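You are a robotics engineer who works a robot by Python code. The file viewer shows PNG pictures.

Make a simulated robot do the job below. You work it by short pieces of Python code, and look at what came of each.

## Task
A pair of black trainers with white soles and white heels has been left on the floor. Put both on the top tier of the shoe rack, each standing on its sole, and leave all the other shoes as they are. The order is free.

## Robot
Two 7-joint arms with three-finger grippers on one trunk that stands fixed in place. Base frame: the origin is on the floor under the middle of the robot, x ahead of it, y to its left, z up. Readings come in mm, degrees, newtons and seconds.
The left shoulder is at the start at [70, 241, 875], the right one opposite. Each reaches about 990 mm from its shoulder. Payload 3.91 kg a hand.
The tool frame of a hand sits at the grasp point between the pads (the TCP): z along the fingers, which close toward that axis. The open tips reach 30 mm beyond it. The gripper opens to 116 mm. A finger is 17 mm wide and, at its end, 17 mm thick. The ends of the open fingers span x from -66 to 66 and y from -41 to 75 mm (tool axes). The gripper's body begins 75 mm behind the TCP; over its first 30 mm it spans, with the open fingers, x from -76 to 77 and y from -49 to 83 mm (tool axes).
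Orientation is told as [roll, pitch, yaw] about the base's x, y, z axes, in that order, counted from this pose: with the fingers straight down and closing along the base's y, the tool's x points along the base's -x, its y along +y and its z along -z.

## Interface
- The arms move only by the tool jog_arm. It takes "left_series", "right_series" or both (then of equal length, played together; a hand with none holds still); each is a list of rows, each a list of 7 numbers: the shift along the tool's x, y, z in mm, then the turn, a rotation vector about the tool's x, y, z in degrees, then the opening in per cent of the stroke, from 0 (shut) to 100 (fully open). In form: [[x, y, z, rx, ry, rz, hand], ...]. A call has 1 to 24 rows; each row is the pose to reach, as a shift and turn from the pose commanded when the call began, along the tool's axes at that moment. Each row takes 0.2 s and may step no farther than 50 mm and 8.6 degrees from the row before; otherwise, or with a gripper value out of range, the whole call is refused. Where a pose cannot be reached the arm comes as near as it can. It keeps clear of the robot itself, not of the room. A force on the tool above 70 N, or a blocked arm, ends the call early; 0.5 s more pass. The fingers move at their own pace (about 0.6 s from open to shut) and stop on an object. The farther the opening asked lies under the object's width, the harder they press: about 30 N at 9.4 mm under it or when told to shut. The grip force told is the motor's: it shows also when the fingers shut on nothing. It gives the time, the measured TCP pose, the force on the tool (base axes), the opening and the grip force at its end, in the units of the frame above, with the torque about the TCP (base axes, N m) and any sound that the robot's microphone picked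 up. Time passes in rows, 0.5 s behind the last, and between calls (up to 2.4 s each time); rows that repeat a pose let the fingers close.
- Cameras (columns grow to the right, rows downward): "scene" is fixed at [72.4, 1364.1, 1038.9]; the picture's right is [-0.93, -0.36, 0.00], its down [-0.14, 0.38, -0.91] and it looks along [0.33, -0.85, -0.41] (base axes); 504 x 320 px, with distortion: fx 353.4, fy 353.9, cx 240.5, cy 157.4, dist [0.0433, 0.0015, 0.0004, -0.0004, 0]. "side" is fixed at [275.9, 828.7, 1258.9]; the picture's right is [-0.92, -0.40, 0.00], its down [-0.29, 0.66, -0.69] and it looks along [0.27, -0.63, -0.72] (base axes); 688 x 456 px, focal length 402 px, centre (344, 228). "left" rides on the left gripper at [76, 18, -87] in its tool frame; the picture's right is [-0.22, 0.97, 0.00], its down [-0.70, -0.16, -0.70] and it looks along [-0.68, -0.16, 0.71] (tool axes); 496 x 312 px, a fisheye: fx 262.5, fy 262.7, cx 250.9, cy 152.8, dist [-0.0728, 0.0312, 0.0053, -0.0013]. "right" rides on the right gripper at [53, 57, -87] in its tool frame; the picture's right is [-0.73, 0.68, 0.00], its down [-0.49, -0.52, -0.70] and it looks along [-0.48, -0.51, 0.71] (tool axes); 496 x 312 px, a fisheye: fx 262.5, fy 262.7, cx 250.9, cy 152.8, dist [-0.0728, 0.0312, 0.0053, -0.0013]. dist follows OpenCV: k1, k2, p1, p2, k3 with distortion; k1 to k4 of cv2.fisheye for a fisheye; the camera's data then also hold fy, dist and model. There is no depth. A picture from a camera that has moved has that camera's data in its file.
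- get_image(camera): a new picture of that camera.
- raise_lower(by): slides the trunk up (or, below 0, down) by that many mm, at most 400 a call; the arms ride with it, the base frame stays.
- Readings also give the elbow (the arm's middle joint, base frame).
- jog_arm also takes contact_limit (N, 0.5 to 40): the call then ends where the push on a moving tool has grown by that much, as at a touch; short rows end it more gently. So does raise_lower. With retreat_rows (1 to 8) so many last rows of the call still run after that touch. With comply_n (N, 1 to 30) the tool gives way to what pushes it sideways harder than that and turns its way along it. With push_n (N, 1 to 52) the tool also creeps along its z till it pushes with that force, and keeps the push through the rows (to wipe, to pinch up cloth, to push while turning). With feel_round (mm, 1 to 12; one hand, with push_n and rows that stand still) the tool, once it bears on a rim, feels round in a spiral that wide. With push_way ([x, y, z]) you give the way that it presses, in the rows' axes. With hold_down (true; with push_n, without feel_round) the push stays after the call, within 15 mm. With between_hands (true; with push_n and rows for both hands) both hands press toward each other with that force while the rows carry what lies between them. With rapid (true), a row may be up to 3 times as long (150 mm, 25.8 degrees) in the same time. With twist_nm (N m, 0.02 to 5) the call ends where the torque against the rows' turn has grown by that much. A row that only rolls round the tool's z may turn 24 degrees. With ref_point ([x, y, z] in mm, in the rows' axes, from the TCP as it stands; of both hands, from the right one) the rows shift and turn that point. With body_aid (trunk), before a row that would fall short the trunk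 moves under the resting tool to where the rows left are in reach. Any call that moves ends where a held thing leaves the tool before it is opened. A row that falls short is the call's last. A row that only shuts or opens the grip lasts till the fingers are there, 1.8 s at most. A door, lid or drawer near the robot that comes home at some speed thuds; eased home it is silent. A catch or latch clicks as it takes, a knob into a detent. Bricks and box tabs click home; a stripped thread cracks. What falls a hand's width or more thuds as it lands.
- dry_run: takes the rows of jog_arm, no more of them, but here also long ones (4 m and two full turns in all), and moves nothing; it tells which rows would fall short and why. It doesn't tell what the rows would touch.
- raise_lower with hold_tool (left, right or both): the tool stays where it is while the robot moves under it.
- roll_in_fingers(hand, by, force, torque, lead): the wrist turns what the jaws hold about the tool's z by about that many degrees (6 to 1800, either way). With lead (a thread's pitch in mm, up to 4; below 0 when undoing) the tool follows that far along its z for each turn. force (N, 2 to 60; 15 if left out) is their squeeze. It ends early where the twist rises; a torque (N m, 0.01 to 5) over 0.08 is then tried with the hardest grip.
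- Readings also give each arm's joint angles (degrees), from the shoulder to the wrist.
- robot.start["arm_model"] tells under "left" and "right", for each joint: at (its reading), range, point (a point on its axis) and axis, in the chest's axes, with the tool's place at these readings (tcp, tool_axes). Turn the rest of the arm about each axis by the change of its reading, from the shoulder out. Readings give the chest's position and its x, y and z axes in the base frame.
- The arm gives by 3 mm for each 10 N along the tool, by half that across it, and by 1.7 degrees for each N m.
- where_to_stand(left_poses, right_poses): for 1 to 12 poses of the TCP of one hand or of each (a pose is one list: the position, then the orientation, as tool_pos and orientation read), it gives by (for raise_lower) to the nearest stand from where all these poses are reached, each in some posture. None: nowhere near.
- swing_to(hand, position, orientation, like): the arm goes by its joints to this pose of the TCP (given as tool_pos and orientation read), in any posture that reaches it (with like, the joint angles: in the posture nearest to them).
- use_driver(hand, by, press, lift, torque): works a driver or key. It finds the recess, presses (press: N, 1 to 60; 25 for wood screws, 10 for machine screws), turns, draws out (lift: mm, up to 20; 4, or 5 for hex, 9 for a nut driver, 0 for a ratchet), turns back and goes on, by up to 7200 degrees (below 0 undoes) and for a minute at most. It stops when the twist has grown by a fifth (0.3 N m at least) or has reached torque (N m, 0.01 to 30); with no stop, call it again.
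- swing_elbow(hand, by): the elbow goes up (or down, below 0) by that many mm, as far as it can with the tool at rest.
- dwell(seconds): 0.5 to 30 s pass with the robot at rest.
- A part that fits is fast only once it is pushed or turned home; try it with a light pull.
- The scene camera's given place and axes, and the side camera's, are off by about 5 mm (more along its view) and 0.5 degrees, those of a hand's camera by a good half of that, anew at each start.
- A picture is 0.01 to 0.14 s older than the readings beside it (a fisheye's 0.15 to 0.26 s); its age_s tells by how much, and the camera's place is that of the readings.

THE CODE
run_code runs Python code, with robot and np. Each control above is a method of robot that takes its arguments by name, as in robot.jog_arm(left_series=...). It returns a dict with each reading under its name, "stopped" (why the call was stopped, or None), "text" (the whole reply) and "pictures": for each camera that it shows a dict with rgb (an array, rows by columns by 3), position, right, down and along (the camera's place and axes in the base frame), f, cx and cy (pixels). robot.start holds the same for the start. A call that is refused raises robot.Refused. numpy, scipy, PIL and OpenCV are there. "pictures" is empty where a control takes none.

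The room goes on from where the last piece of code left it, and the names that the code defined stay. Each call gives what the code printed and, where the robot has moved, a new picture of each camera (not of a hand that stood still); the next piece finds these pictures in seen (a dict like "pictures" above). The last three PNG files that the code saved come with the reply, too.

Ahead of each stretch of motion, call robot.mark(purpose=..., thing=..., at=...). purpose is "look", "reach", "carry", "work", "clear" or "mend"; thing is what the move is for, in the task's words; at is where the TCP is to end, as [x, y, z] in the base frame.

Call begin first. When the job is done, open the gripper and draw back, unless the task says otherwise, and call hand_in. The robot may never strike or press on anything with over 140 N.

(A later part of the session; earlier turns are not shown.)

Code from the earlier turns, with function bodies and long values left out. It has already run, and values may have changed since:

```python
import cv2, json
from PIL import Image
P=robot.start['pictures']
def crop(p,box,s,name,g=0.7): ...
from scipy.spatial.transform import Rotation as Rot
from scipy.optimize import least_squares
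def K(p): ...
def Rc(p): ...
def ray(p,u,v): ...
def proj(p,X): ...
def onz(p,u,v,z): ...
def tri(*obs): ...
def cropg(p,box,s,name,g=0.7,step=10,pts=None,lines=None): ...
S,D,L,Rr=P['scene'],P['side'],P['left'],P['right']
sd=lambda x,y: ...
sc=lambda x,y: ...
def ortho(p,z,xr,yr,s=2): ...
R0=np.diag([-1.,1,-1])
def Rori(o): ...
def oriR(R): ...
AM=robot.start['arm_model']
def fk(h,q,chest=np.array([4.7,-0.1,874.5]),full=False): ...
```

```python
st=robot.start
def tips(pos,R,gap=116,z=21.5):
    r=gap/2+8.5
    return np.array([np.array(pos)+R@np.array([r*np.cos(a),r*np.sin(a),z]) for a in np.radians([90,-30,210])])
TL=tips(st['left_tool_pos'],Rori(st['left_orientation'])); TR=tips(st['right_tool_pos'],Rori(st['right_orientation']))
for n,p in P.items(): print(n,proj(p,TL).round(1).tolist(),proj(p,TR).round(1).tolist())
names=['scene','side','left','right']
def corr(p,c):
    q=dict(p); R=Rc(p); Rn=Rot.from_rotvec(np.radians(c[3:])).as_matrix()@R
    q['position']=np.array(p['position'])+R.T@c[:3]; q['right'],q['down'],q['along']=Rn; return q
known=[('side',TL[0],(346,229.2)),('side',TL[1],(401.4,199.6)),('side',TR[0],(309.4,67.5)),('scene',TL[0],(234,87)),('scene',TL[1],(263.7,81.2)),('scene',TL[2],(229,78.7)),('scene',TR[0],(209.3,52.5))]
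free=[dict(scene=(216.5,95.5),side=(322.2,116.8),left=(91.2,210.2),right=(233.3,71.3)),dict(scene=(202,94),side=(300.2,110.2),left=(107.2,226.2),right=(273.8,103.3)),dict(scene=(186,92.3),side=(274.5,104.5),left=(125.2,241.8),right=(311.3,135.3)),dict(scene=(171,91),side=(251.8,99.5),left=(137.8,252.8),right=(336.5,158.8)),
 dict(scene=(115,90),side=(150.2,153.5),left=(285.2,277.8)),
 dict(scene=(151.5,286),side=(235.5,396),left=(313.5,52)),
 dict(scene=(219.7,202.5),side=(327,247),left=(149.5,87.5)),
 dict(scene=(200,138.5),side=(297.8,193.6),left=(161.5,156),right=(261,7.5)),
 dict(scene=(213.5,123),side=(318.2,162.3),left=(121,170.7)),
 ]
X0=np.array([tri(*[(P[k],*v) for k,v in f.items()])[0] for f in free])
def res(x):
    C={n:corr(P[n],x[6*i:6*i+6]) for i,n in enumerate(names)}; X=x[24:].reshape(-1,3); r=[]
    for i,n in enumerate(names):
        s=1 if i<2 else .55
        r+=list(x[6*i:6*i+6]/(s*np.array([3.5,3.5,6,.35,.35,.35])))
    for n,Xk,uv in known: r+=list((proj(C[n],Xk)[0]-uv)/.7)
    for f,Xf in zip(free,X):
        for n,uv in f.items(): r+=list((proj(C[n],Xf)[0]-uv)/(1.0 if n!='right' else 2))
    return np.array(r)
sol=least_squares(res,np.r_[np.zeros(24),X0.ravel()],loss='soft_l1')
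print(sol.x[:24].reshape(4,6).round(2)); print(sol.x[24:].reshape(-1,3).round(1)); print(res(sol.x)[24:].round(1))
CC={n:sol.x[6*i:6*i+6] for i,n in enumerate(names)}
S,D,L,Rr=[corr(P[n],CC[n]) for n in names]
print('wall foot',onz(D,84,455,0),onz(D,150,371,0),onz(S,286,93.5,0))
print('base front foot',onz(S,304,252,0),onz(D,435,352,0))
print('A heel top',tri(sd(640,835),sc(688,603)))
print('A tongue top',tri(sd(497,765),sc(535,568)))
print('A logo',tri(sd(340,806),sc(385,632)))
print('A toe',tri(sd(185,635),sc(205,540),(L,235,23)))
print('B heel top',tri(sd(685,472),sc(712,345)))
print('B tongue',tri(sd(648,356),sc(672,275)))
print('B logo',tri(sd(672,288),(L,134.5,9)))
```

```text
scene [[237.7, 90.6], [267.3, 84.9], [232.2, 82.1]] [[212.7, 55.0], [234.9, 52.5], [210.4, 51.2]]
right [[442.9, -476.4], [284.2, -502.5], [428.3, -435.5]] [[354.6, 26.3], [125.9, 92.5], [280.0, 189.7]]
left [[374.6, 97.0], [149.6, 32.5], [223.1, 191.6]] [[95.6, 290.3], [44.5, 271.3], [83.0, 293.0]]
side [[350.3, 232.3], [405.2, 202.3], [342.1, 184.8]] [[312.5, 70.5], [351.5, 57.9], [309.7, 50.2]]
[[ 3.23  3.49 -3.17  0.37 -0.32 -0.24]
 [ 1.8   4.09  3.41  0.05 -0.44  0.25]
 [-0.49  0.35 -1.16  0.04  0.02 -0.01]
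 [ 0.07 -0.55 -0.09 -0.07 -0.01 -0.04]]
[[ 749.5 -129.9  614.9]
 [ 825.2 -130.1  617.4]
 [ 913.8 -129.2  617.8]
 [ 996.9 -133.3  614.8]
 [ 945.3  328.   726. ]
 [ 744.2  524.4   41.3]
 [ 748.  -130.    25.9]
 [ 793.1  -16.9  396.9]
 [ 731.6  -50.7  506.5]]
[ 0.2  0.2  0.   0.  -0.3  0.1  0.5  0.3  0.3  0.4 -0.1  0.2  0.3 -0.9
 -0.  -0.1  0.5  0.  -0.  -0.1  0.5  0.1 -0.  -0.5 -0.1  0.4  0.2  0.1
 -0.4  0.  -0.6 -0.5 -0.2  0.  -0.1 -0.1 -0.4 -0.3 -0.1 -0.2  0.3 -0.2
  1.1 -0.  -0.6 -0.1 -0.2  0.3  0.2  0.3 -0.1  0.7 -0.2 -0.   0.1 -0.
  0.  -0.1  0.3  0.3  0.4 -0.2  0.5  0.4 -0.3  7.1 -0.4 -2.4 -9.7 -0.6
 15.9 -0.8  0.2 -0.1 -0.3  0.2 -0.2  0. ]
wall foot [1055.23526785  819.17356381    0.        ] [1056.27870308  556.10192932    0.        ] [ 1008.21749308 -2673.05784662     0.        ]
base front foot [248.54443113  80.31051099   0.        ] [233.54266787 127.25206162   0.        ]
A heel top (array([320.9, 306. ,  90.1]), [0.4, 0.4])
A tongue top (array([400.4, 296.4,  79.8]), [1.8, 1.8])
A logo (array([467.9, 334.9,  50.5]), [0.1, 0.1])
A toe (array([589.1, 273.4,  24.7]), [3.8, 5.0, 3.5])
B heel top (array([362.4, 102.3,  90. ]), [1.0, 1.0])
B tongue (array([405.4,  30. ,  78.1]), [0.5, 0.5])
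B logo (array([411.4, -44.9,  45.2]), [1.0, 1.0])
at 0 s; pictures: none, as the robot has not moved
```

```python
free=free[:-1]
free+= [dict(side=sd(640,835)[1:],scene=sc(688,603)[1:]),dict(side=sd(340,806)[1:],scene=sc(385,632)[1:]),dict(side=sd(672,288)[1:],left=(134.5,9))]
X0=np.array([tri(*[(P[k],*v) for k,v in f.items()])[0] for f in free])
def res2(x):
    X=x[24:].reshape(-1,3)
    return np.r_[res(x),(X[0,2]-X[3,2])/1,(X[9,2]-X[10,2])/3,(X[5,2]-X[6,2])/6]
sol=least_squares(res2,np.r_[np.zeros(24),X0.ravel()],loss='soft_l1')
print(sol.x[:24].reshape(4,6).round(2)); print(sol.x[24:].reshape(-1,3).round(1)); print(res2(sol.x)[24:].round(1))
CC={n:sol.x[6*i:6*i+6] for i,n in enumerate(names)}
S,D,L,Rr=[corr(P[n],CC[n]) for n in names]
print('wall foot',onz(D,84,455,0),onz(D,150,371,0),onz(S,286,93.5,0),onz(L,400,101,0),onz(L,95,155,0))
print('A heel top',tri(sd(640,835),sc(688,603)))
print('A tongue top',tri(sd(497,765),sc(535,568)))
print('A collar lat low',tri(sd(540,895),sc(600,665)))
print('A collar lat front',tri(sd(440,795),sc(490,595)))
print('A toe',tri(sd(185,635),sc(205,540),(L,235,23)))
print('B heel top',tri(sd(685,472),sc(712,345)))
print('B tongue',tri(sd(648,356),sc(672,275)))
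Image.fromarray(ortho(D,25,(250,650),(-170,400),2)).save('a.png')
Image.fromarray(ortho(D,75,(250,650),(-170,400),2)).save('b.png')
Image.fromarray(ortho(L,622,(650,1100),(-200,580),1.5)).save('c.png')
```

```text
[[ 3.34  4.16 -3.14  0.34 -0.31 -0.22]
 [ 1.83  4.27  3.8   0.03 -0.44  0.25]
 [-0.43  0.33 -1.15  0.03  0.02 -0.01]
 [ 0.07 -0.54 -0.08 -0.07 -0.   -0.04]]
[[ 749.5 -129.9  614.9]
 [ 825.1 -130.1  617.4]
 [ 913.8 -129.2  617.9]
 [ 996.8 -133.2  614.9]
 [ 945.2  328.   726. ]
 [ 744.9  523.7   39.4]
 [ 743.3 -121.3   37. ]
 [ 793.1  -17.   396.7]
 [ 320.8  305.9   90.6]
 [ 467.9  334.5   50.4]
 [ 410.8  -42.    50.4]]
[ 0.2  0.3  0.   0.  -0.4  0.1  0.5  0.2  0.3  0.4 -0.1  0.2  0.3 -0.8
 -0.  -0.   0.5  0.  -0.  -0.   0.4  0.2 -0.  -0.4 -0.2  0.5  0.1  0.2
 -0.4  0.  -0.6 -0.4 -0.2  0.1 -0.2 -0.  -0.4 -0.3 -0.1 -0.2  0.3 -0.2
  1.1  0.  -0.6 -0.1 -0.1  0.3  0.1  0.4 -0.1  0.7 -0.3  0.2  0.1  0.
 -0.3 -0.   0.3 -0.4  0.4 -0.1  1.   0.3 -0.3  7.2 -0.4 -2.4 -9.7 -0.6
 15.9 -0.8 -0.1  0.   0.1 -0.   0.  -0.  -0.1  0.1 -0.2 -0.1 -0.1 -0.3
  0.   0.   0.4]
wall foot [1055.25881552  818.66981061    0.        ] [1056.34647962  555.64209136    0.        ] [ 1010.52701935 -2681.39639266     0.        ] [1053.5595291   934.52718276    0.        ] [1042.00441536 -693.52998054    0.        ]
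A heel top (array([321. , 305.7,  90.1]), [0.3, 0.3])
A tongue top (array([400.5, 296. ,  79.8]), [1.7, 1.7])
A collar lat low (array([355. , 346.3,  75.5]), [2.0, 2.0])
A collar lat front (array([419. , 319.5,  76.3]), [1.1, 1.1])
A toe (array([588.9, 273.4,  25.3]), [3.9, 4.9, 3.6])
B heel top (array([362.4, 102. ,  90.3]), [0.9, 0.9])
B tongue (array([405.5,  29.8,  78.5]), [0.4, 0.4])
at 0 s; pictures: a.png, b.png, c.png
```

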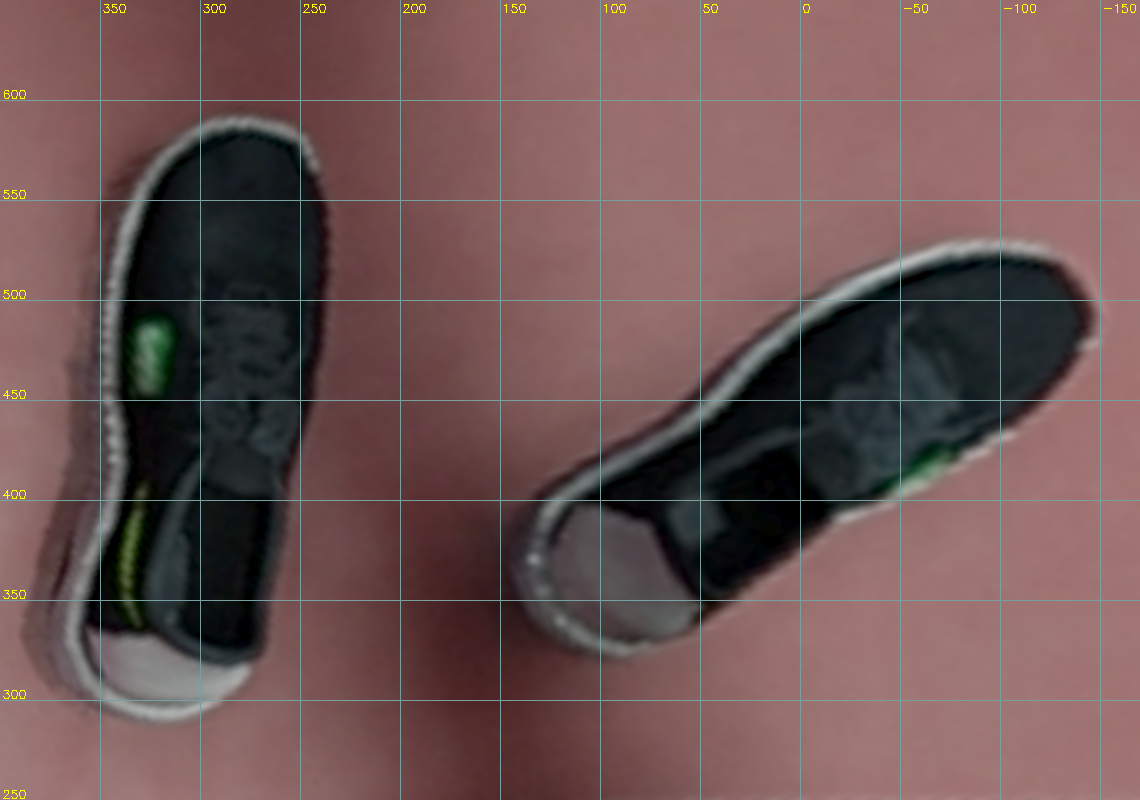

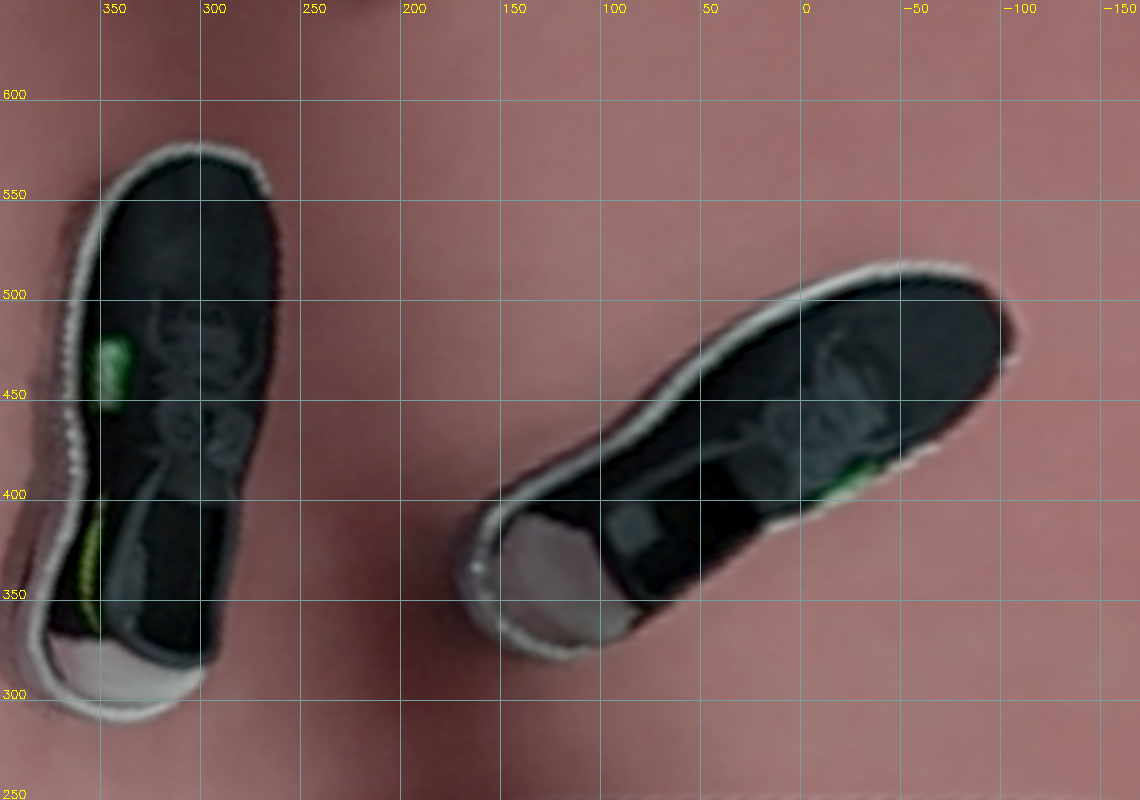

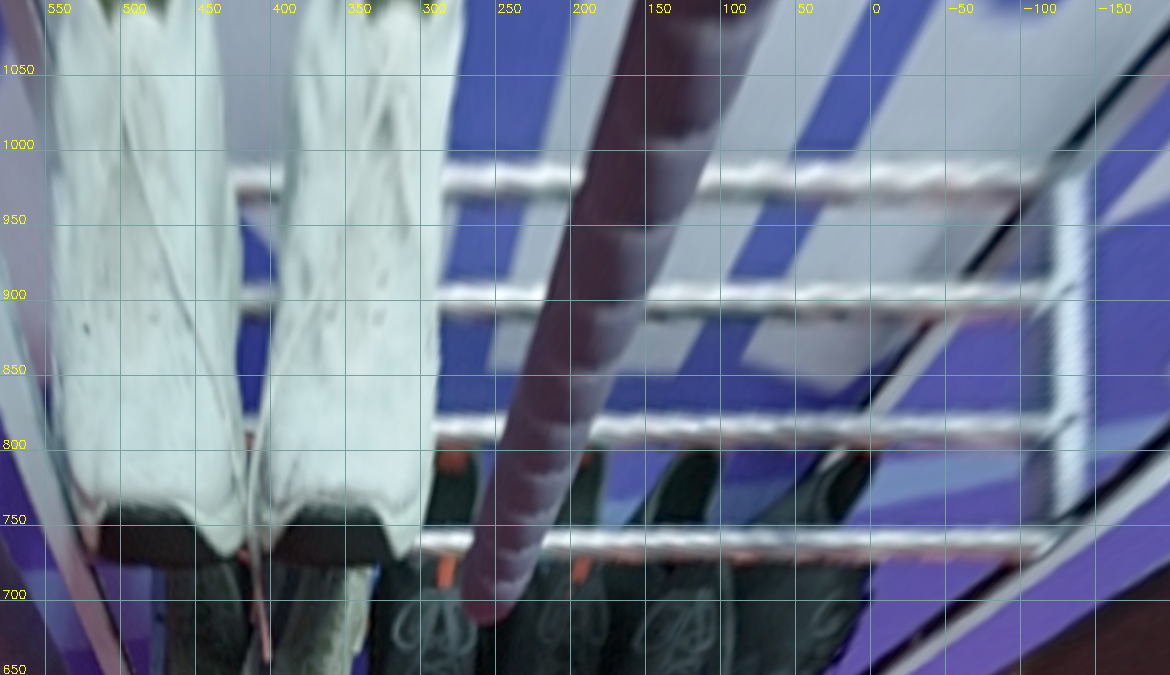

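```python
free.pop(7)
X0=np.array([tri(*[(P[k],*v) for k,v in f.items()])[0] for f in free])
def res2(x):
    X=x[24:].reshape(-1,3)
    return np.r_[res(x),(X[0,2]-X[3,2])/1,(X[8,2]-X[9,2])/3,(X[5,2]-X[6,2])/6]
sol=least_squares(res2,np.r_[np.zeros(24),X0.ravel()],loss='soft_l1')
print(sol.x[24:].reshape(-1,3).round(1))
CC={n:sol.x[6*i:6*i+6] for i,n in enumerate(names)}
S,D,L,Rr=[corr(P[n],CC[n]) for n in names]
print('toes',tri((S,200,161),(D,295,246),(L,230,110)),tri((S,232,131),(L,99,141)),tri((S,178,224),(D,266,340),(L,297,60)),tri((S,219,186),(D,325,256),(L,183,81)))
print('base top corner',tri((S,322,210),(D,471,314)),tri((S,331,183),(D,484.5,254)))
def Rg(yaw,pitch,roll): return Rori([roll,pitch,yaw])
print(Rg(0,-20,-10)[:,2])
last=dict(robot.start)
def cur(h): return np.array(last[h+'_tool_pos'],float),Rori(last[h+'_orientation'])
def torows(h,poses):
    p0,Rb=cur(h)
    return [[*map(float,Rb.T@(np.array(p)-p0)),*map(float,Rot.from_matrix(Rb.T@R).as_rotvec(degrees=True)),float(g)] for p,R,g in poses]
RA=Rg(-9,-20,-10); RP=Rg(0,-20,-10)
print(robot.dry_run(left_series=torows('left',[([335,300,160],RA,50),([372,275,55],RA,50),([390,260,300],RP,0),([410,230,600],RP,0),([480,200,725],RP,0),([800,180,725],RP,0),([802,180,677],RP,0),([760,200,800],RP,50),([600,330,820],RP,50)]))['text'])
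RB=Rg(-57,-25,-10); RP=Rg(0,-25,-10)
print(robot.dry_run(right_series=torows('right',[([520,-40,750],Rg(-10,-5,0),50),([430,20,450],Rg(-35,-15,-5),50),([350,95,160],RB,50),([360,45,55],RB,50),([390,30,300],Rg(-45,-25,-10),0),([440,20,600],Rg(-25,-25,-10),0),([500,30,725],Rg(-10,-25,-10),0),([800,50,725],RP,0),([802,50,677],RP,0),([760,60,800],RP,50)]))['text'])
```

```text
[[ 749.8 -130.2  614.8]
 [ 825.5 -130.4  617.2]
 [ 914.  -129.4  617.7]
 [ 997.  -133.5  614.8]
 [ 944.2  328.8  726.7]
 [ 743.7  524.7   42.3]
 [ 742.  -118.5   40. ]
 [ 320.5  307.7   93.5]
 [ 467.2  336.1   53.4]
 [ 410.6  -39.4   53.3]]
toes (array([648.4, 264.9, 471.5]), [7.5, 12.8, 7.8]) (array([ 658.8, -101.4,  458.5]), [2.5, 2.5]) (array([656.4, 437. , 286.3]), [3.2, 5.1, 4.3]) (array([638.1, 120.9, 286.7]), [4.9, 8.1, 6.9])
base top corner (array([181.7, 122.7, 262.7]), [4.9, 4.9]) (array([ 181.3, -122.1,  260. ]), [1.5, 1.5])
[ 0.33682409 -0.17364818 -0.92541658]
left hand would fall short: row 4, 5 (row 4: joint 4 at its end (1 is at the shoulder); short by 76.0 mm and 0.0 degrees; another posture of the arm reaches the last pose; with body_aid the robot looks for a place from which the rows are in reach)
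right hand would fall short: row 3, 4, 5, 6 (row 3: joint 2, 7 at its end (1 is at the shoulder); short by 165.0 mm and 14.0 degrees; another posture of the arm reaches the last pose; with body_aid the robot looks for a place from which the rows are in reach)
at 0 s; pictures: scene, side
```

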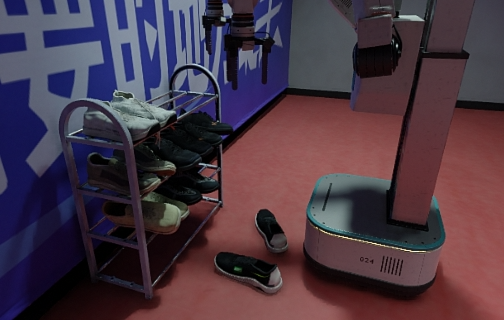

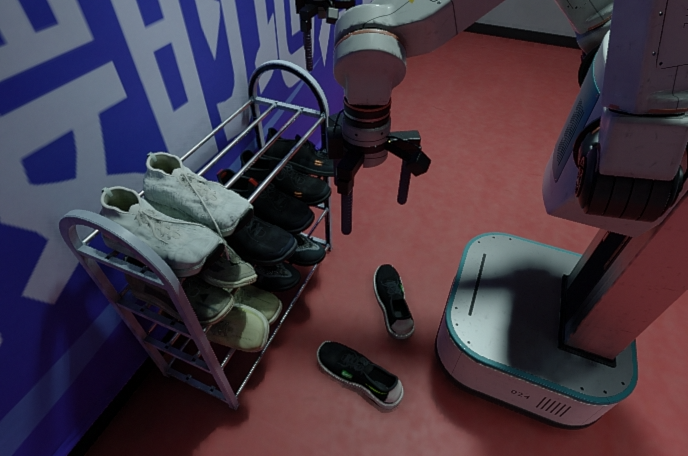

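```python
from scipy.spatial.transform import Slerp
from scipy.interpolate import PchipInterpolator
Rz=lambda a:Rot.from_euler('z',a,degrees=True).as_matrix()
def G(head,pitch,roll,spin=0): return Rot.from_euler('xyz',[roll,pitch,head],degrees=True).as_matrix()@Rz(spin)@R0
def ik(h,p,R,q0,dz=0):
    rg=np.array(AM[h]['range']); ch=np.array([4.7,-0.1,874.5+dz]); q0=np.clip(q0,rg[:,0]+.01,rg[:,1]-.01)
    def f(q):
        X,RR=fk(h,q,ch); return np.r_[X-p,4*Rot.from_matrix(RR@R.T).as_rotvec(degrees=True),0.05*(q-q0)]
    s=least_squares(f,q0,bounds=(rg[:,0],rg[:,1]),max_nfev=60); return s.x,np.linalg.norm(s.fun[:6])
def path(wps,n=None,vmax=44,wmax=7.5,ease=True):
    ps=np.array([w[0] for w in wps],float); gs=np.array([w[2] for w in wps],float); Rb=wps[0][1]
    rv=np.array([Rot.from_matrix(Rb.T@w[1]).as_rotvec(degrees=True) for w in wps])
    d=np.maximum(np.maximum(np.linalg.norm(np.diff(ps,axis=0),axis=1)/vmax,np.linalg.norm(np.diff(rv,axis=0),axis=1)/wmax),1e-3); s=np.r_[0,np.cumsum(d)]
    F=PchipInterpolator(s,np.c_[ps,rv,gs]); ss=np.linspace(0,s[-1],400); Y=F(ss)
    dd=np.maximum(np.linalg.norm(np.diff(Y[:,:3],axis=0),axis=1)/vmax,np.linalg.norm(np.diff(Y[:,3:6],axis=0),axis=1)/wmax); a=np.r_[0,np.cumsum(dd+1e-9)]
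    if n is None: n=int(np.ceil(a[-1]+(2 if ease else 0)))
    w=np.ones(n)
    if ease and n>=4: w[[0,-1]]=.33; w[[1,-2]]=.7
    Y=F(np.interp(np.cumsum(w)/w.sum()*a[-1],a,ss))
    return [(y[:3],Rb@Rot.from_rotvec(y[3:6],degrees=True).as_matrix(),float(np.clip(y[6],0,100))) for y in Y]
def sim(h,wps,q=None,dz=0,every=3):
    q=np.array(last[h+'_joint angles'] if q is None else q,float); ps=path(wps,ease=False); worst=0
    for i,(p,R,g) in enumerate(ps):
        q,e=ik(h,p,R,q,dz); worst=max(worst,e)
        if every and (i%every==0 or e>2 or i==len(ps)-1):
            pts=fk(h,q,np.array([4.7,0,874.5+dz]),True)[2]
            print(p.round(),q.round(),round(e,1),'elb',pts[3].round(),'wr',pts[5].round())
    return q,worst
np.set_printoptions(suppress=True,linewidth=160)
for j4 in (2,10,20,30,120,135,144):
    q=np.array(AM['left']['at']); q[3]=j4; pts=fk('left',q,full=True)[2]; print(j4,np.linalg.norm(pts[5]-pts[1]).round())
RA=G(-9,-15,-10); RP=G(0,-15,-10)
q,_=sim('left',[(*cur('left'),100),([345,295,160],RA,50),([372,275,55],RA,50)],every=6)
q,_=sim('left',[([372,275,55],RA,0),([385,265,300],G(-15,-15,-10),0),([425,230,570],G(-25,-10,-10),0),([510,200,725],G(-15,-15,-10),0),([800,180,725],RP,0),([802,180,677],RP,0)],q)
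RB=G(-57,-15,10,60); RPB=G(0,-15,10,60)
for dz in (0,-60,-120):
    print('right',dz)
    p,R=cur('right')
    q,e=sim('right',[(p+[0,0,dz],R,100),([540,-40,700],R,50),([380,95,160],RB,50),([412,83,55],RB,50)],dz=dz,every=0); print(q.round(),e)
    q,e=sim('right',[([412,83,55],RB,0),([420,80,300],RB,0),([450,80,570],G(-40,-15,10,60),0),([540,90,725],G(-15,-15,10,60),0),([800,100,725],RPB,0),([802,100,677],RPB,0)],q,dz=dz,every=0); print(q.round(),e)
```

```text
2 761.0
10 763.0
20 760.0
30 751.0
120 437.0
135 351.0
144 297.0
[421. 364. 783.] [169. -16. -30. 128.  43. -61. -29.] 0.0 elb [ 169.  156. 1224.] wr [ 416.  369. 1008.]
[361. 343. 528.] [149.  31. -20. 141.  29.   6. -73.] 0.0 elb [ 255.  443. 1127.] wr [326. 375. 748.]
[345. 311. 267.] [ 85.  56.  21. 114.  -6.  28. -74.] 0.0 elb [286. 540. 828.] wr [296. 357. 482.]
[372. 275.  55.] [ 45.  36.  48.  70. -17.  15. -57.] 0.0 elb [281. 438. 641.] wr [321. 323. 269.]
[373. 275.  99.] [ 54.  39.  42.  81. -14.  19. -60.] 0.0 elb [299. 459. 679.] wr [323. 323. 312.]
[380. 269. 229.] [ 79.  45.  26. 106.  -7.  26. -69.] 0.0 elb [333. 492. 795.] wr [332. 321. 443.]
[390. 260. 359.] [107.  42.  10. 124.   4.  23. -72.] 0.0 elb [348. 483. 927.] wr [349. 313. 574.]
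[408. 243. 488.] [133.  25.  -0. 134.  19.   6. -65.] 0.0 elb [ 338.  398. 1080.] wr [383. 296. 705.]
[438. 223. 613.] [154.  10.  -3. 135.  28. -18. -50.] 0.0 elb [ 260.  307. 1188.] wr [416. 275. 831.]
[501. 202. 723.] [166.   2.  -2. 128.  36. -34. -33.] 0.0 elb [ 193.  252. 1226.] wr [457. 255. 937.]
[630. 189. 725.] [152.  -4.  -2. 106.  39. -41. -20.] 0.0 elb [ 275.  218. 1185.] wr [578. 236. 939.]
[761. 182. 725.] [135.  -7.  -6.  77.  41. -54.  -3.] 0.0 elb [ 355.  200. 1112.] wr [704. 223. 939.]
[802. 180. 677.] [125.  -7.  -7.  66.  41. -54.  -0.] 0.0 elb [ 392.  200. 1059.] wr [745. 219. 891.]
right 0
[  39.  -23.   24.   28. -100.  -45.  107.] 0.20395270324456524
[ 96.  -5.  78.  39. -56. -82.   5.] 0.05643378720020219
right -60
[  56.  -22.   23.   54. -102.  -50.  124.] 0.1722334975474268
[ 99.  -6.  81.  37. -53. -88.   6.] 0.06711938834538199
right -120
[  68.  -22.   25.   70. -101.  -52.  132.] 0.14308558004957786
[103.  -8.  84.  30. -49. -95.   6.] 0.15907876719866168
at 0 s; pictures: none, as the robot has not moved
```

```python
def go(left=None,right=None,dry=False,vmax=44,wmax=7.5,n=None,ease=True,tail=0,**kw):
    global last
    W={h:[(*cur(h),grip[h])]+w for h,w in (('left',left),('right',right)) if w}
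    if n is None: n=max(len(path(w,vmax=vmax,wmax=wmax,ease=ease)) for w in W.values())
    a={}
    for h,w in W.items():
        ps=path(w,n,vmax=vmax,wmax=wmax,ease=ease); a[h+'_series']=torows(h,ps+[ps[-1]]*tail)
    if dry:
        print(n,'rows',robot.dry_run(**a)['text']); return
    r=robot.jog_arm(**a,**kw); last.update(r)
    for h,w in W.items(): grip[h]=w[-1][2]
    print(r['text']); return r
grip={'left':100,'right':100}
RA=G(-9,-15,-10); gA=np.array([372,277,66.]); preA=gA-100*RA[:,2]; print(preA)
go(left=[([385,335,520],G(-4,-7,-5),75),(preA,RA,50)],dry=True)
robot.mark(purpose='reach',thing='first black trainer',at=gA.tolist())
r=go(left=[([385,335,520],G(-4,-7,-5),75),(preA,RA,50)])
```

```text
[349.54156395 298.13833923 161.12512426]
18 rows every row is in reach
t: 5.0
left_tool_pos: [349.3, 299.3, 161.9]
left_orientation: [-10.1, -15.1, -8.8]
left_contact_force: [-0.4, 0.0, 0.6]
left_torque: [0.01, 0.02, -0.02]
left_finger_gap: 57.7
left_finger_force: 0.0
left_joint angles: [68.4, 43.0, 26.9, 96.1, -24.8, 26.4, -48.4]
left_elbow: [317.6, 481.8, 745.2]
right_tool_pos: [709.0, -51.8, 854.1]
right_orientation: [-0.1, 0.1, 0.0]
right_contact_force: [-0.7, -0.2, 0.2]
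right_torque: [0.03, 0.03, 0.0]
right_finger_gap: 116.2
right_finger_force: 0.0
right_joint angles: [138.6, -10.3, 13.6, 59.0, 26.6, -93.9, 45.4]
right_elbow: [334.4, -166.1, 1127.8]
left joints allow a turn about the tool's z of: [200.0, -340.0]
trunk travel left (down, up): [-412.0, 428.0]
chest position: [2.5, 1.0, 874.4]
chest axes: [[1.0, 0.0, -0.0039], [0.0, 1.0, -0.0015], [0.0039, 0.0015, 1.0]]
at 5 s; pictures: scene, left, side
```

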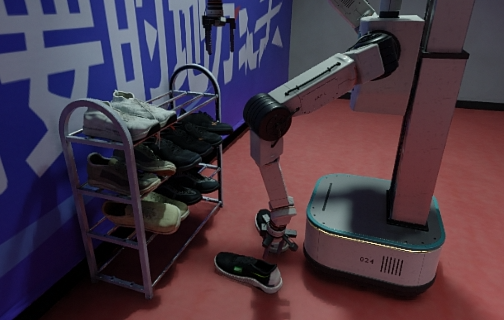

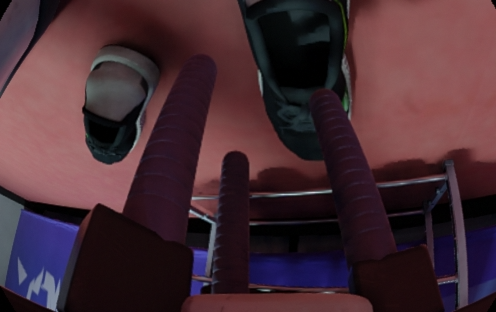

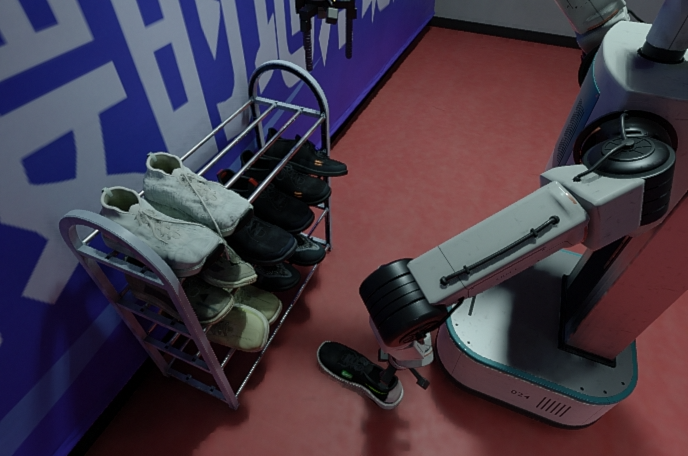

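```python
L1=corr(robot.get_image(camera='left')['pictures']['left'],CC['left'])
T=tips(gA,RA,58); T2=tips(gA,RA,58,-10); print(T.round(),T2.round(),L1['position'])
cropg(L1,(200,0,380,170),6,'a.png',g=.45,pts=np.vstack([T,T2,tips(*cur('left'),58)]),lines=[[T[i],T2[i]] for i in range(3)])
Image.fromarray(np.hstack([ortho(dict(p,rgb=(255*(p['rgb']/255.)**.7).astype(np.uint8)),70,(280,480),(230,390),3) for p in (L1,D,S)])).save('b.png')
cropg(L1,(60,30,190,180),7,'c.png',g=.5)
```

```text
[[384. 309.  39.]
 [342. 259.  40.]
 [404. 249.  57.]] [[377. 315.  69.]
 [335. 266.  70.]
 [397. 256.  87.]] [259.28023736 346.84743035 222.63001001]
at 5 s; pictures: a.png, b.png, c.png
```

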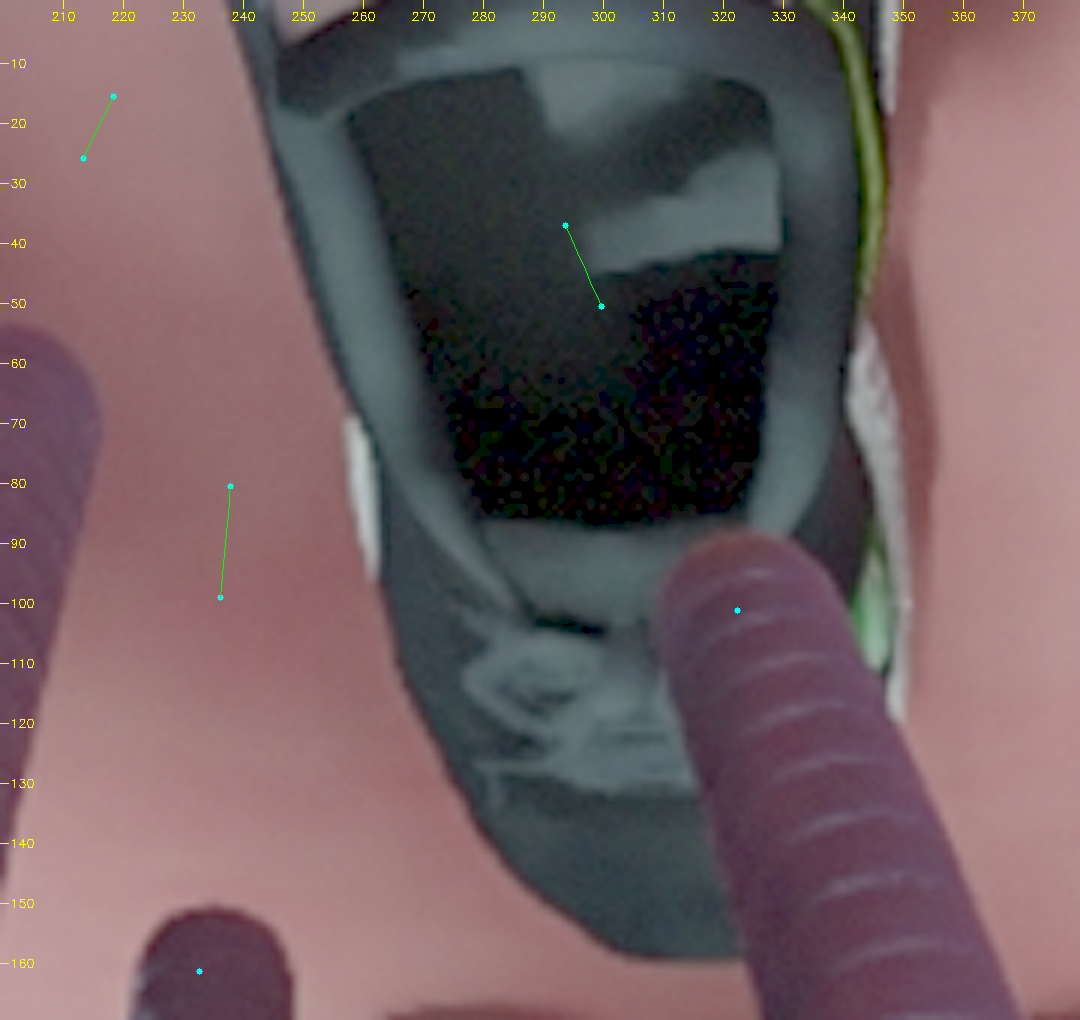

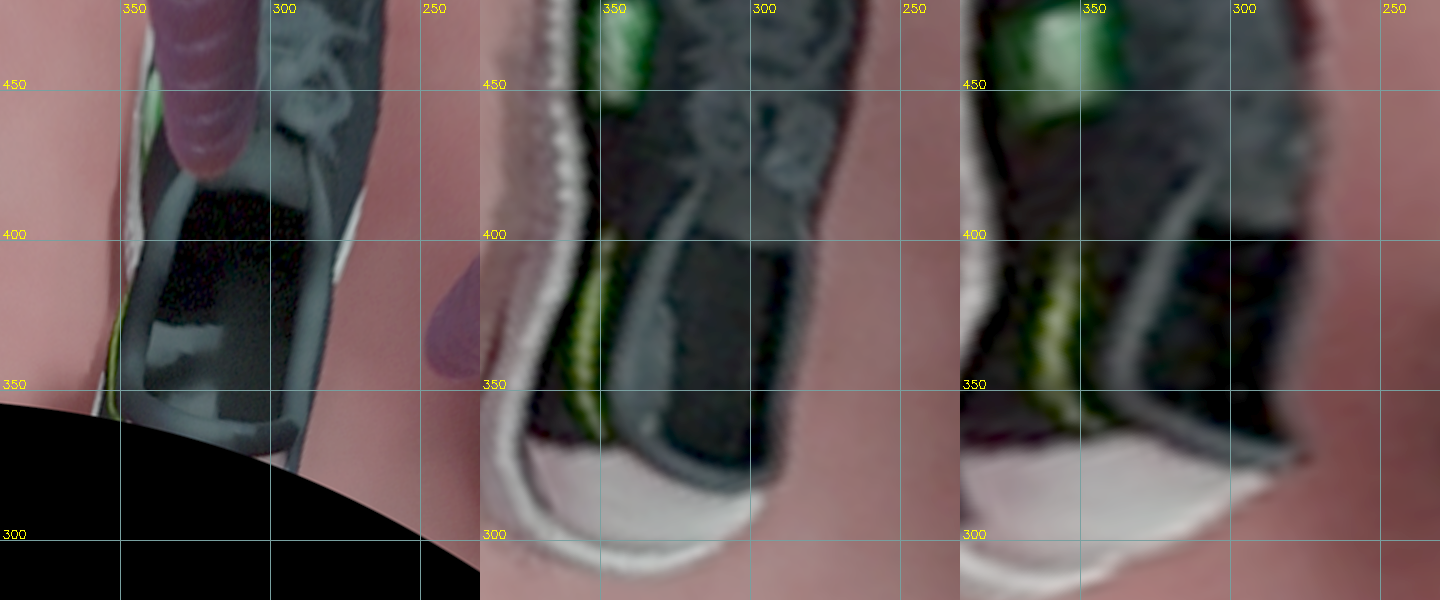

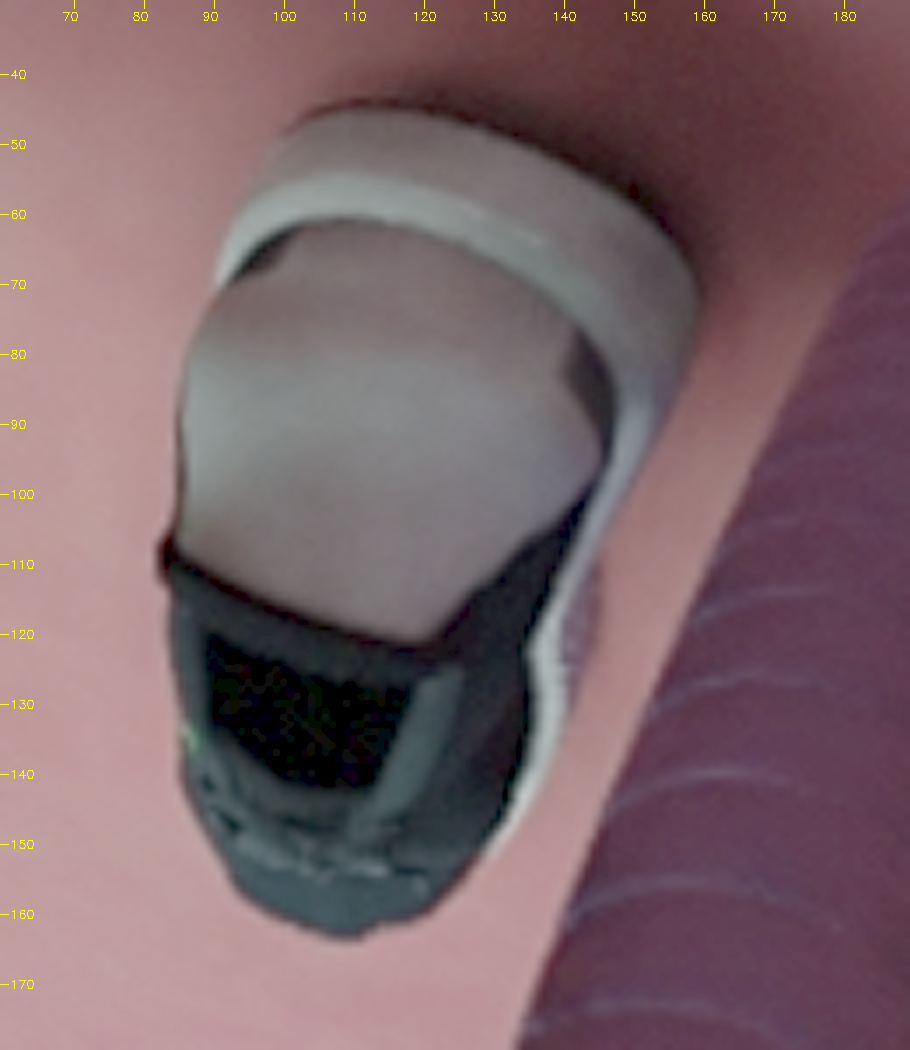

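```python
gA=np.array([378,280,66.])
robot.mark(purpose='reach',thing='first black trainer',at=gA.tolist())
r=go(left=[(gA,RA,50)],n=5,ease=False,contact_limit=6)
```

```text
t: 9.5
left_tool_pos: [377.6, 278.9, 67.1]
left_orientation: [-10.1, -15.1, -8.8]
left_contact_force: [1.1, -0.3, -0.1]
left_torque: [0.01, -0.03, -0.01]
left_finger_gap: 57.7
left_finger_force: 0.0
left_joint angles: [52.6, 33.6, 37.4, 72.8, -27.3, 17.5, -39.9]
left_elbow: [309.4, 430.2, 660.7]
right_tool_pos: [709.9, -52.0, 853.7]
right_orientation: [-0.1, 0.1, 0.0]
right_contact_force: [0.4, -0.3, 0.1]
right_torque: [-0.03, -0.02, 0.01]
right_finger_gap: 116.2
right_finger_force: 0.1
right_joint angles: [138.6, -10.3, 13.6, 59.0, 26.6, -93.9, 45.5]
right_elbow: [332.6, -166.9, 1126.9]
left joints allow a turn about the tool's z of: [210.0, -360.0]
trunk travel left (down, up): [-412.0, 428.0]
chest position: [2.6, 0.8, 874.4]
chest axes: [[1.0, 0.0, -0.004], [0.0, 1.0, -0.0013], [0.004, 0.0013, 1.0]]
at 9 s; pictures: scene, left, side
```

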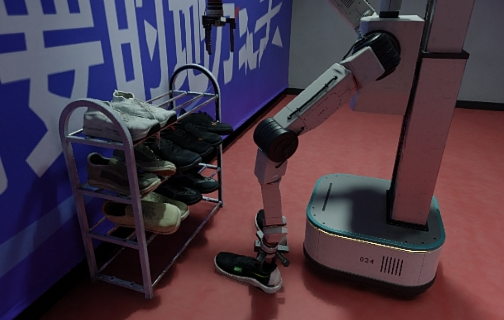

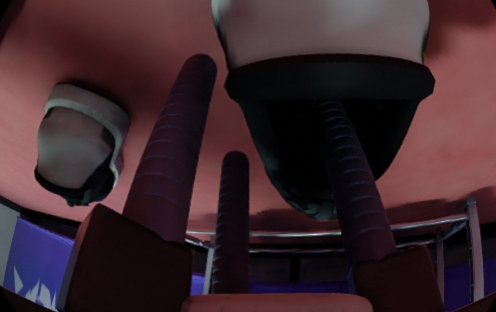

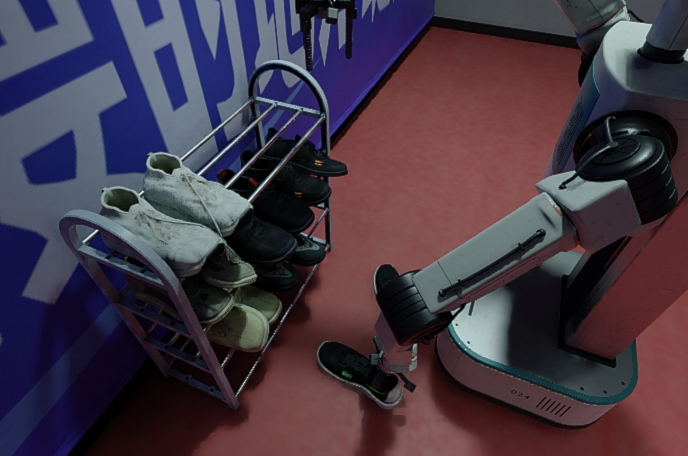

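```python
L2=corr(seen['left'],CC['left'])
r=robot.jog_arm(left_series=[[0,0,0,0,0,0,0]]); last.update(r); grip['left']=0; print(r['text'])
```

```text
t: 10.4
left_tool_pos: [376.6, 279.3, 68.5]
left_orientation: [-10.1, -15.0, -8.9]
left_contact_force: [-2.4, 0.0, 3.9]
left_mean force: [-0.9, -0.39, 1.67]
left_torque: [-0.21, 0.12, 0.0]
left_finger_gap: 17.7
left_finger_force: 29.4
left_joint angles: [52.7, 33.6, 37.2, 73.0, -27.2, 17.6, -39.9]
left_elbow: [309.4, 430.2, 660.7]
right_tool_pos: [709.8, -52.1, 853.8]
right_orientation: [-0.1, 0.1, 0.0]
right_contact_force: [-0.2, -0.2, 0.2]
right_mean force: [0.01, -0.21, 0.13]
right_torque: [-0.01, 0.0, 0.0]
right_finger_gap: 116.2
right_finger_force: 0.0
right_joint angles: [138.6, -10.3, 13.6, 59.0, 26.6, -93.9, 45.5]
right_elbow: [334.8, -170.1, 1126.4]
left joints allow a turn about the tool's z of: [210.0, -360.0]
trunk travel left (down, up): [-412.0, 428.0]
chest position: [2.4, 0.7, 874.4]
chest axes: [[1.0, 0.0001, -0.0038], [-0.0001, 1.0, -0.0011], [0.0038, 0.0011, 1.0]]
at 10 s; pictures: scene, left, side
```

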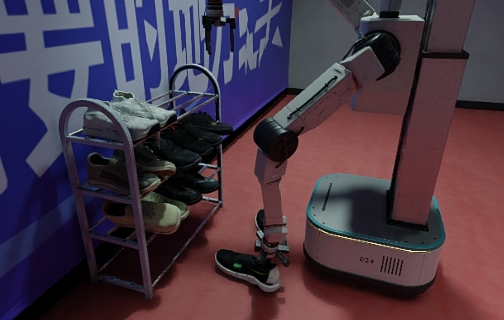

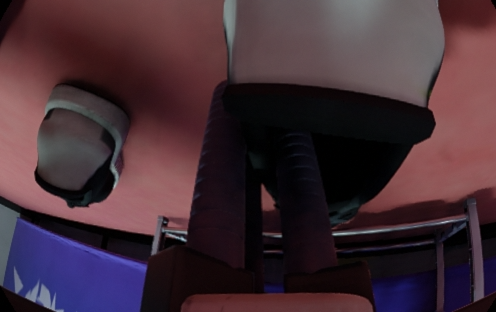

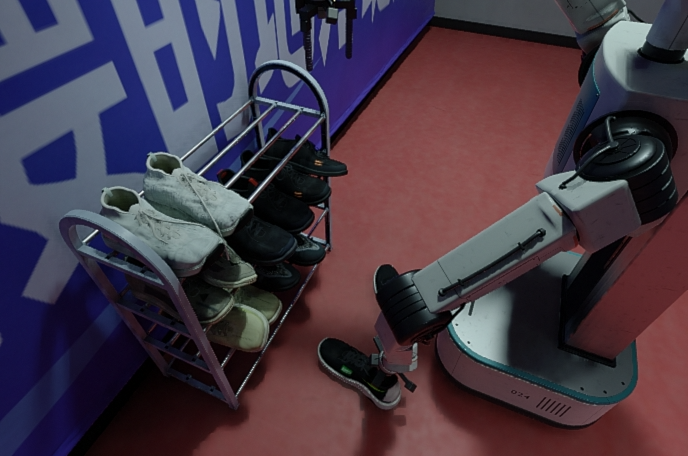

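```python
L3=corr(seen['left'],CC['left']); pose3=cur('left')
robot.mark(purpose='carry',thing='first black trainer',at=[808,180,690])
r=go(left=[([380,270,230],G(-9,-15,-13),0)],vmax=36)
```

```text
t: 12.2
left_tool_pos: [381.4, 269.8, 228.1]
left_orientation: [-12.8, -15.0, -9.3]
left_contact_force: [0.3, 0.2, 0.4]
left_torque: [0.01, 0.0, 0.01]
left_finger_gap: 8.1
left_finger_force: 29.3
left_joint angles: [81.6, 41.4, 20.8, 105.3, -18.9, 24.4, -48.6]
left_elbow: [352.4, 478.1, 801.7]
right_tool_pos: [710.0, -52.2, 853.6]
right_orientation: [-0.1, 0.1, 0.0]
right_contact_force: [-0.4, 0.5, -0.8]
right_torque: [0.0, -0.02, 0.03]
right_finger_gap: 116.2
right_finger_force: 0.1
right_joint angles: [138.6, -10.3, 13.6, 58.9, 26.7, -94.1, 45.5]
right_elbow: [334.4, -168.9, 1125.1]
left joints allow a turn about the tool's z of: [200.0, -340.0]
trunk travel left (down, up): [-412.0, 428.0]
chest position: [2.9, 0.7, 875.3]
chest axes: [[1.0, 0.0, -0.0041], [0.0, 1.0, -0.0014], [0.0041, 0.0014, 1.0]]
stopped in row 7 (left hand): the held thing left the tool; the commanded pose is now the measured one
at 12 s; pictures: scene, left, side
```

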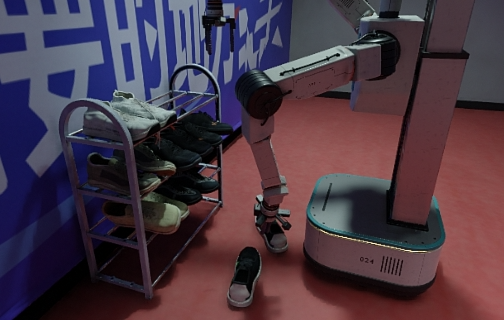

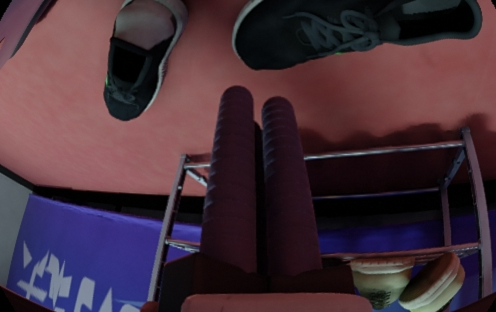

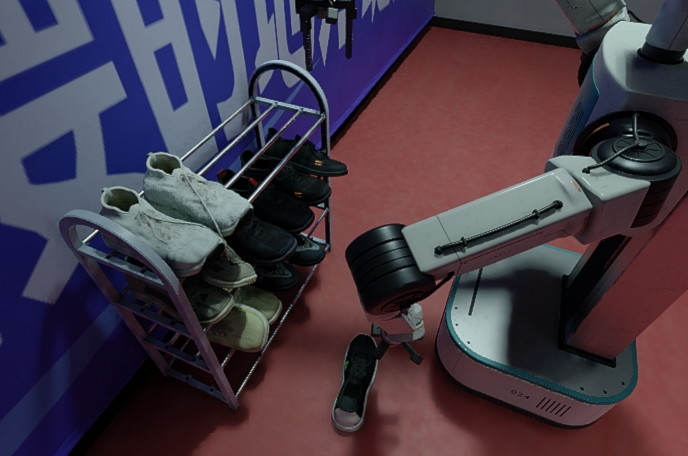

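```python
L4=corr(robot.get_image(camera='left')['pictures']['left'],CC['left'])
D4=corr(robot.get_image(camera='side')['pictures']['side'],CC['side']); S4=corr(robot.get_image(camera='scene')['pictures']['scene'],CC['scene'])
br=lambda p,g=.75:dict(p,rgb=(255*(p['rgb']/255.)**g).astype(np.uint8))
Image.fromarray(np.vstack([ortho(br(p),27,(380,540),(170,530),2.8) for p in (L4,D4,S4)])).save('a.png')
cropg(L4,(90,0,496,130),3,'b.png',g=.5,step=20)
cropg(D4,(320,325,395,440),9,'c.png',g=.55)
```

```text
at 15 s; pictures: a.png, b.png, c.png
```

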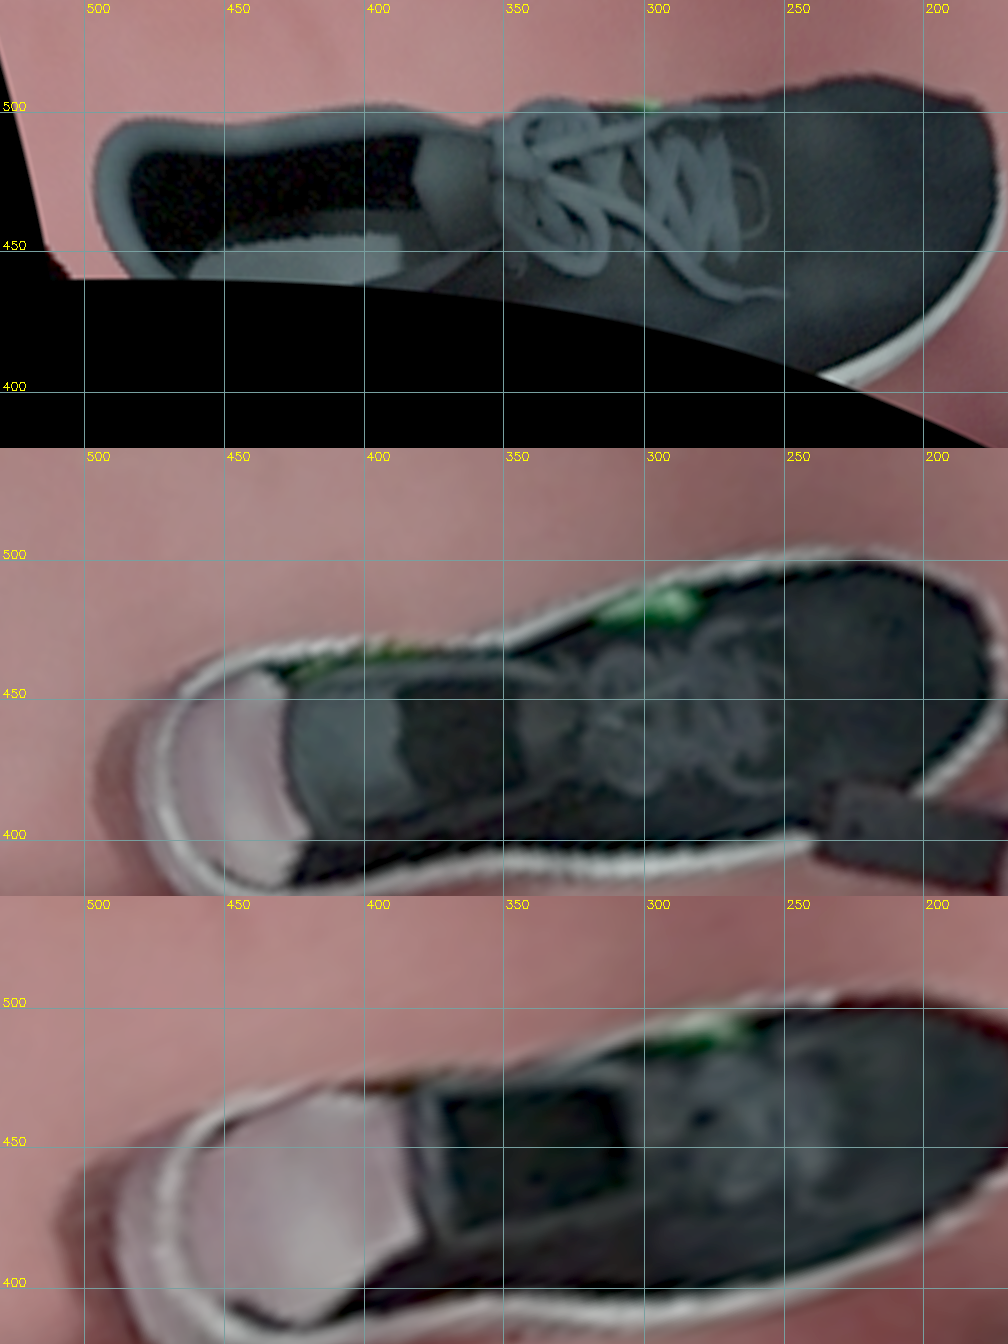

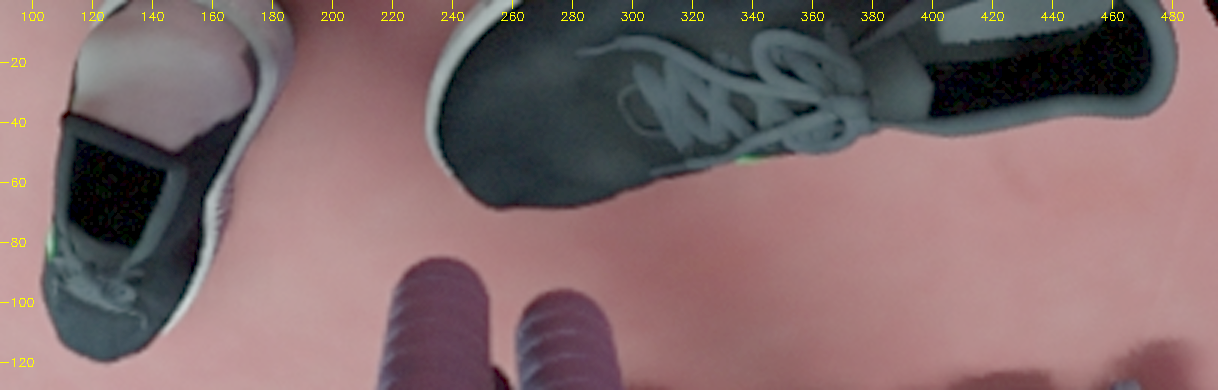

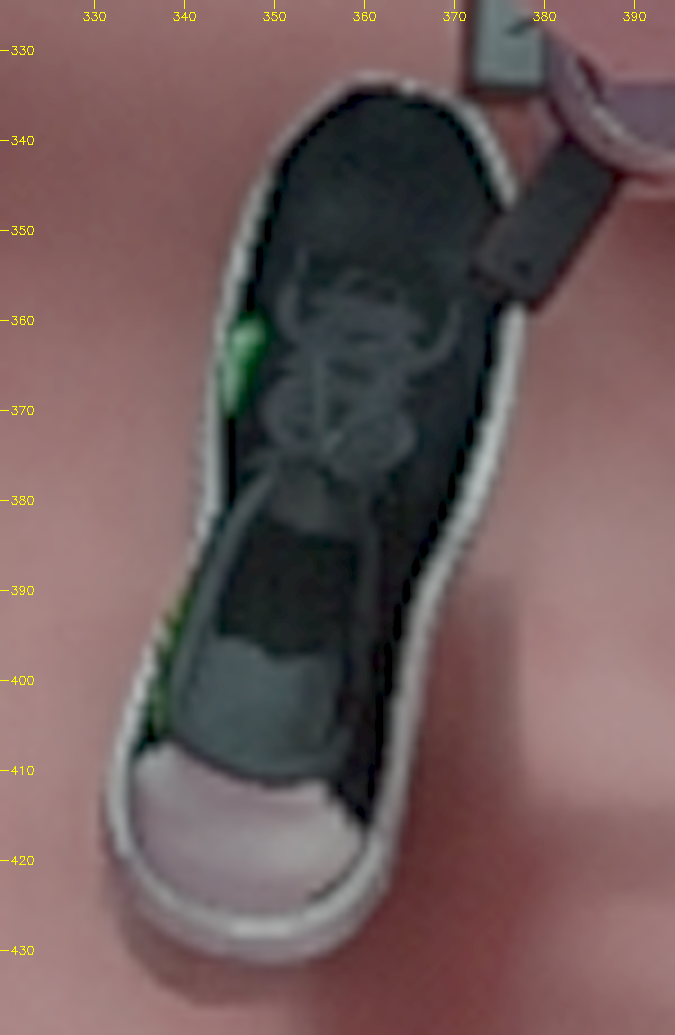

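```python
Image.fromarray(np.hstack([ortho(br(p,.65),90,(350,500),(350,540),2.6) for p in (L4,D4,S4)])).save('a.png')
Image.fromarray(np.hstack([ortho(br(p,.65),90,(300,450),(0,170),2.6) for p in (L4,L1,D)])).save('b.png')
Image.fromarray(np.hstack([ortho(br(p,.65),27,(300,560),(-150,170),1.6) for p in (L4,L1,D)])).save('c.png')
```

```text
at 15 s; pictures: a.png, b.png, c.png
```

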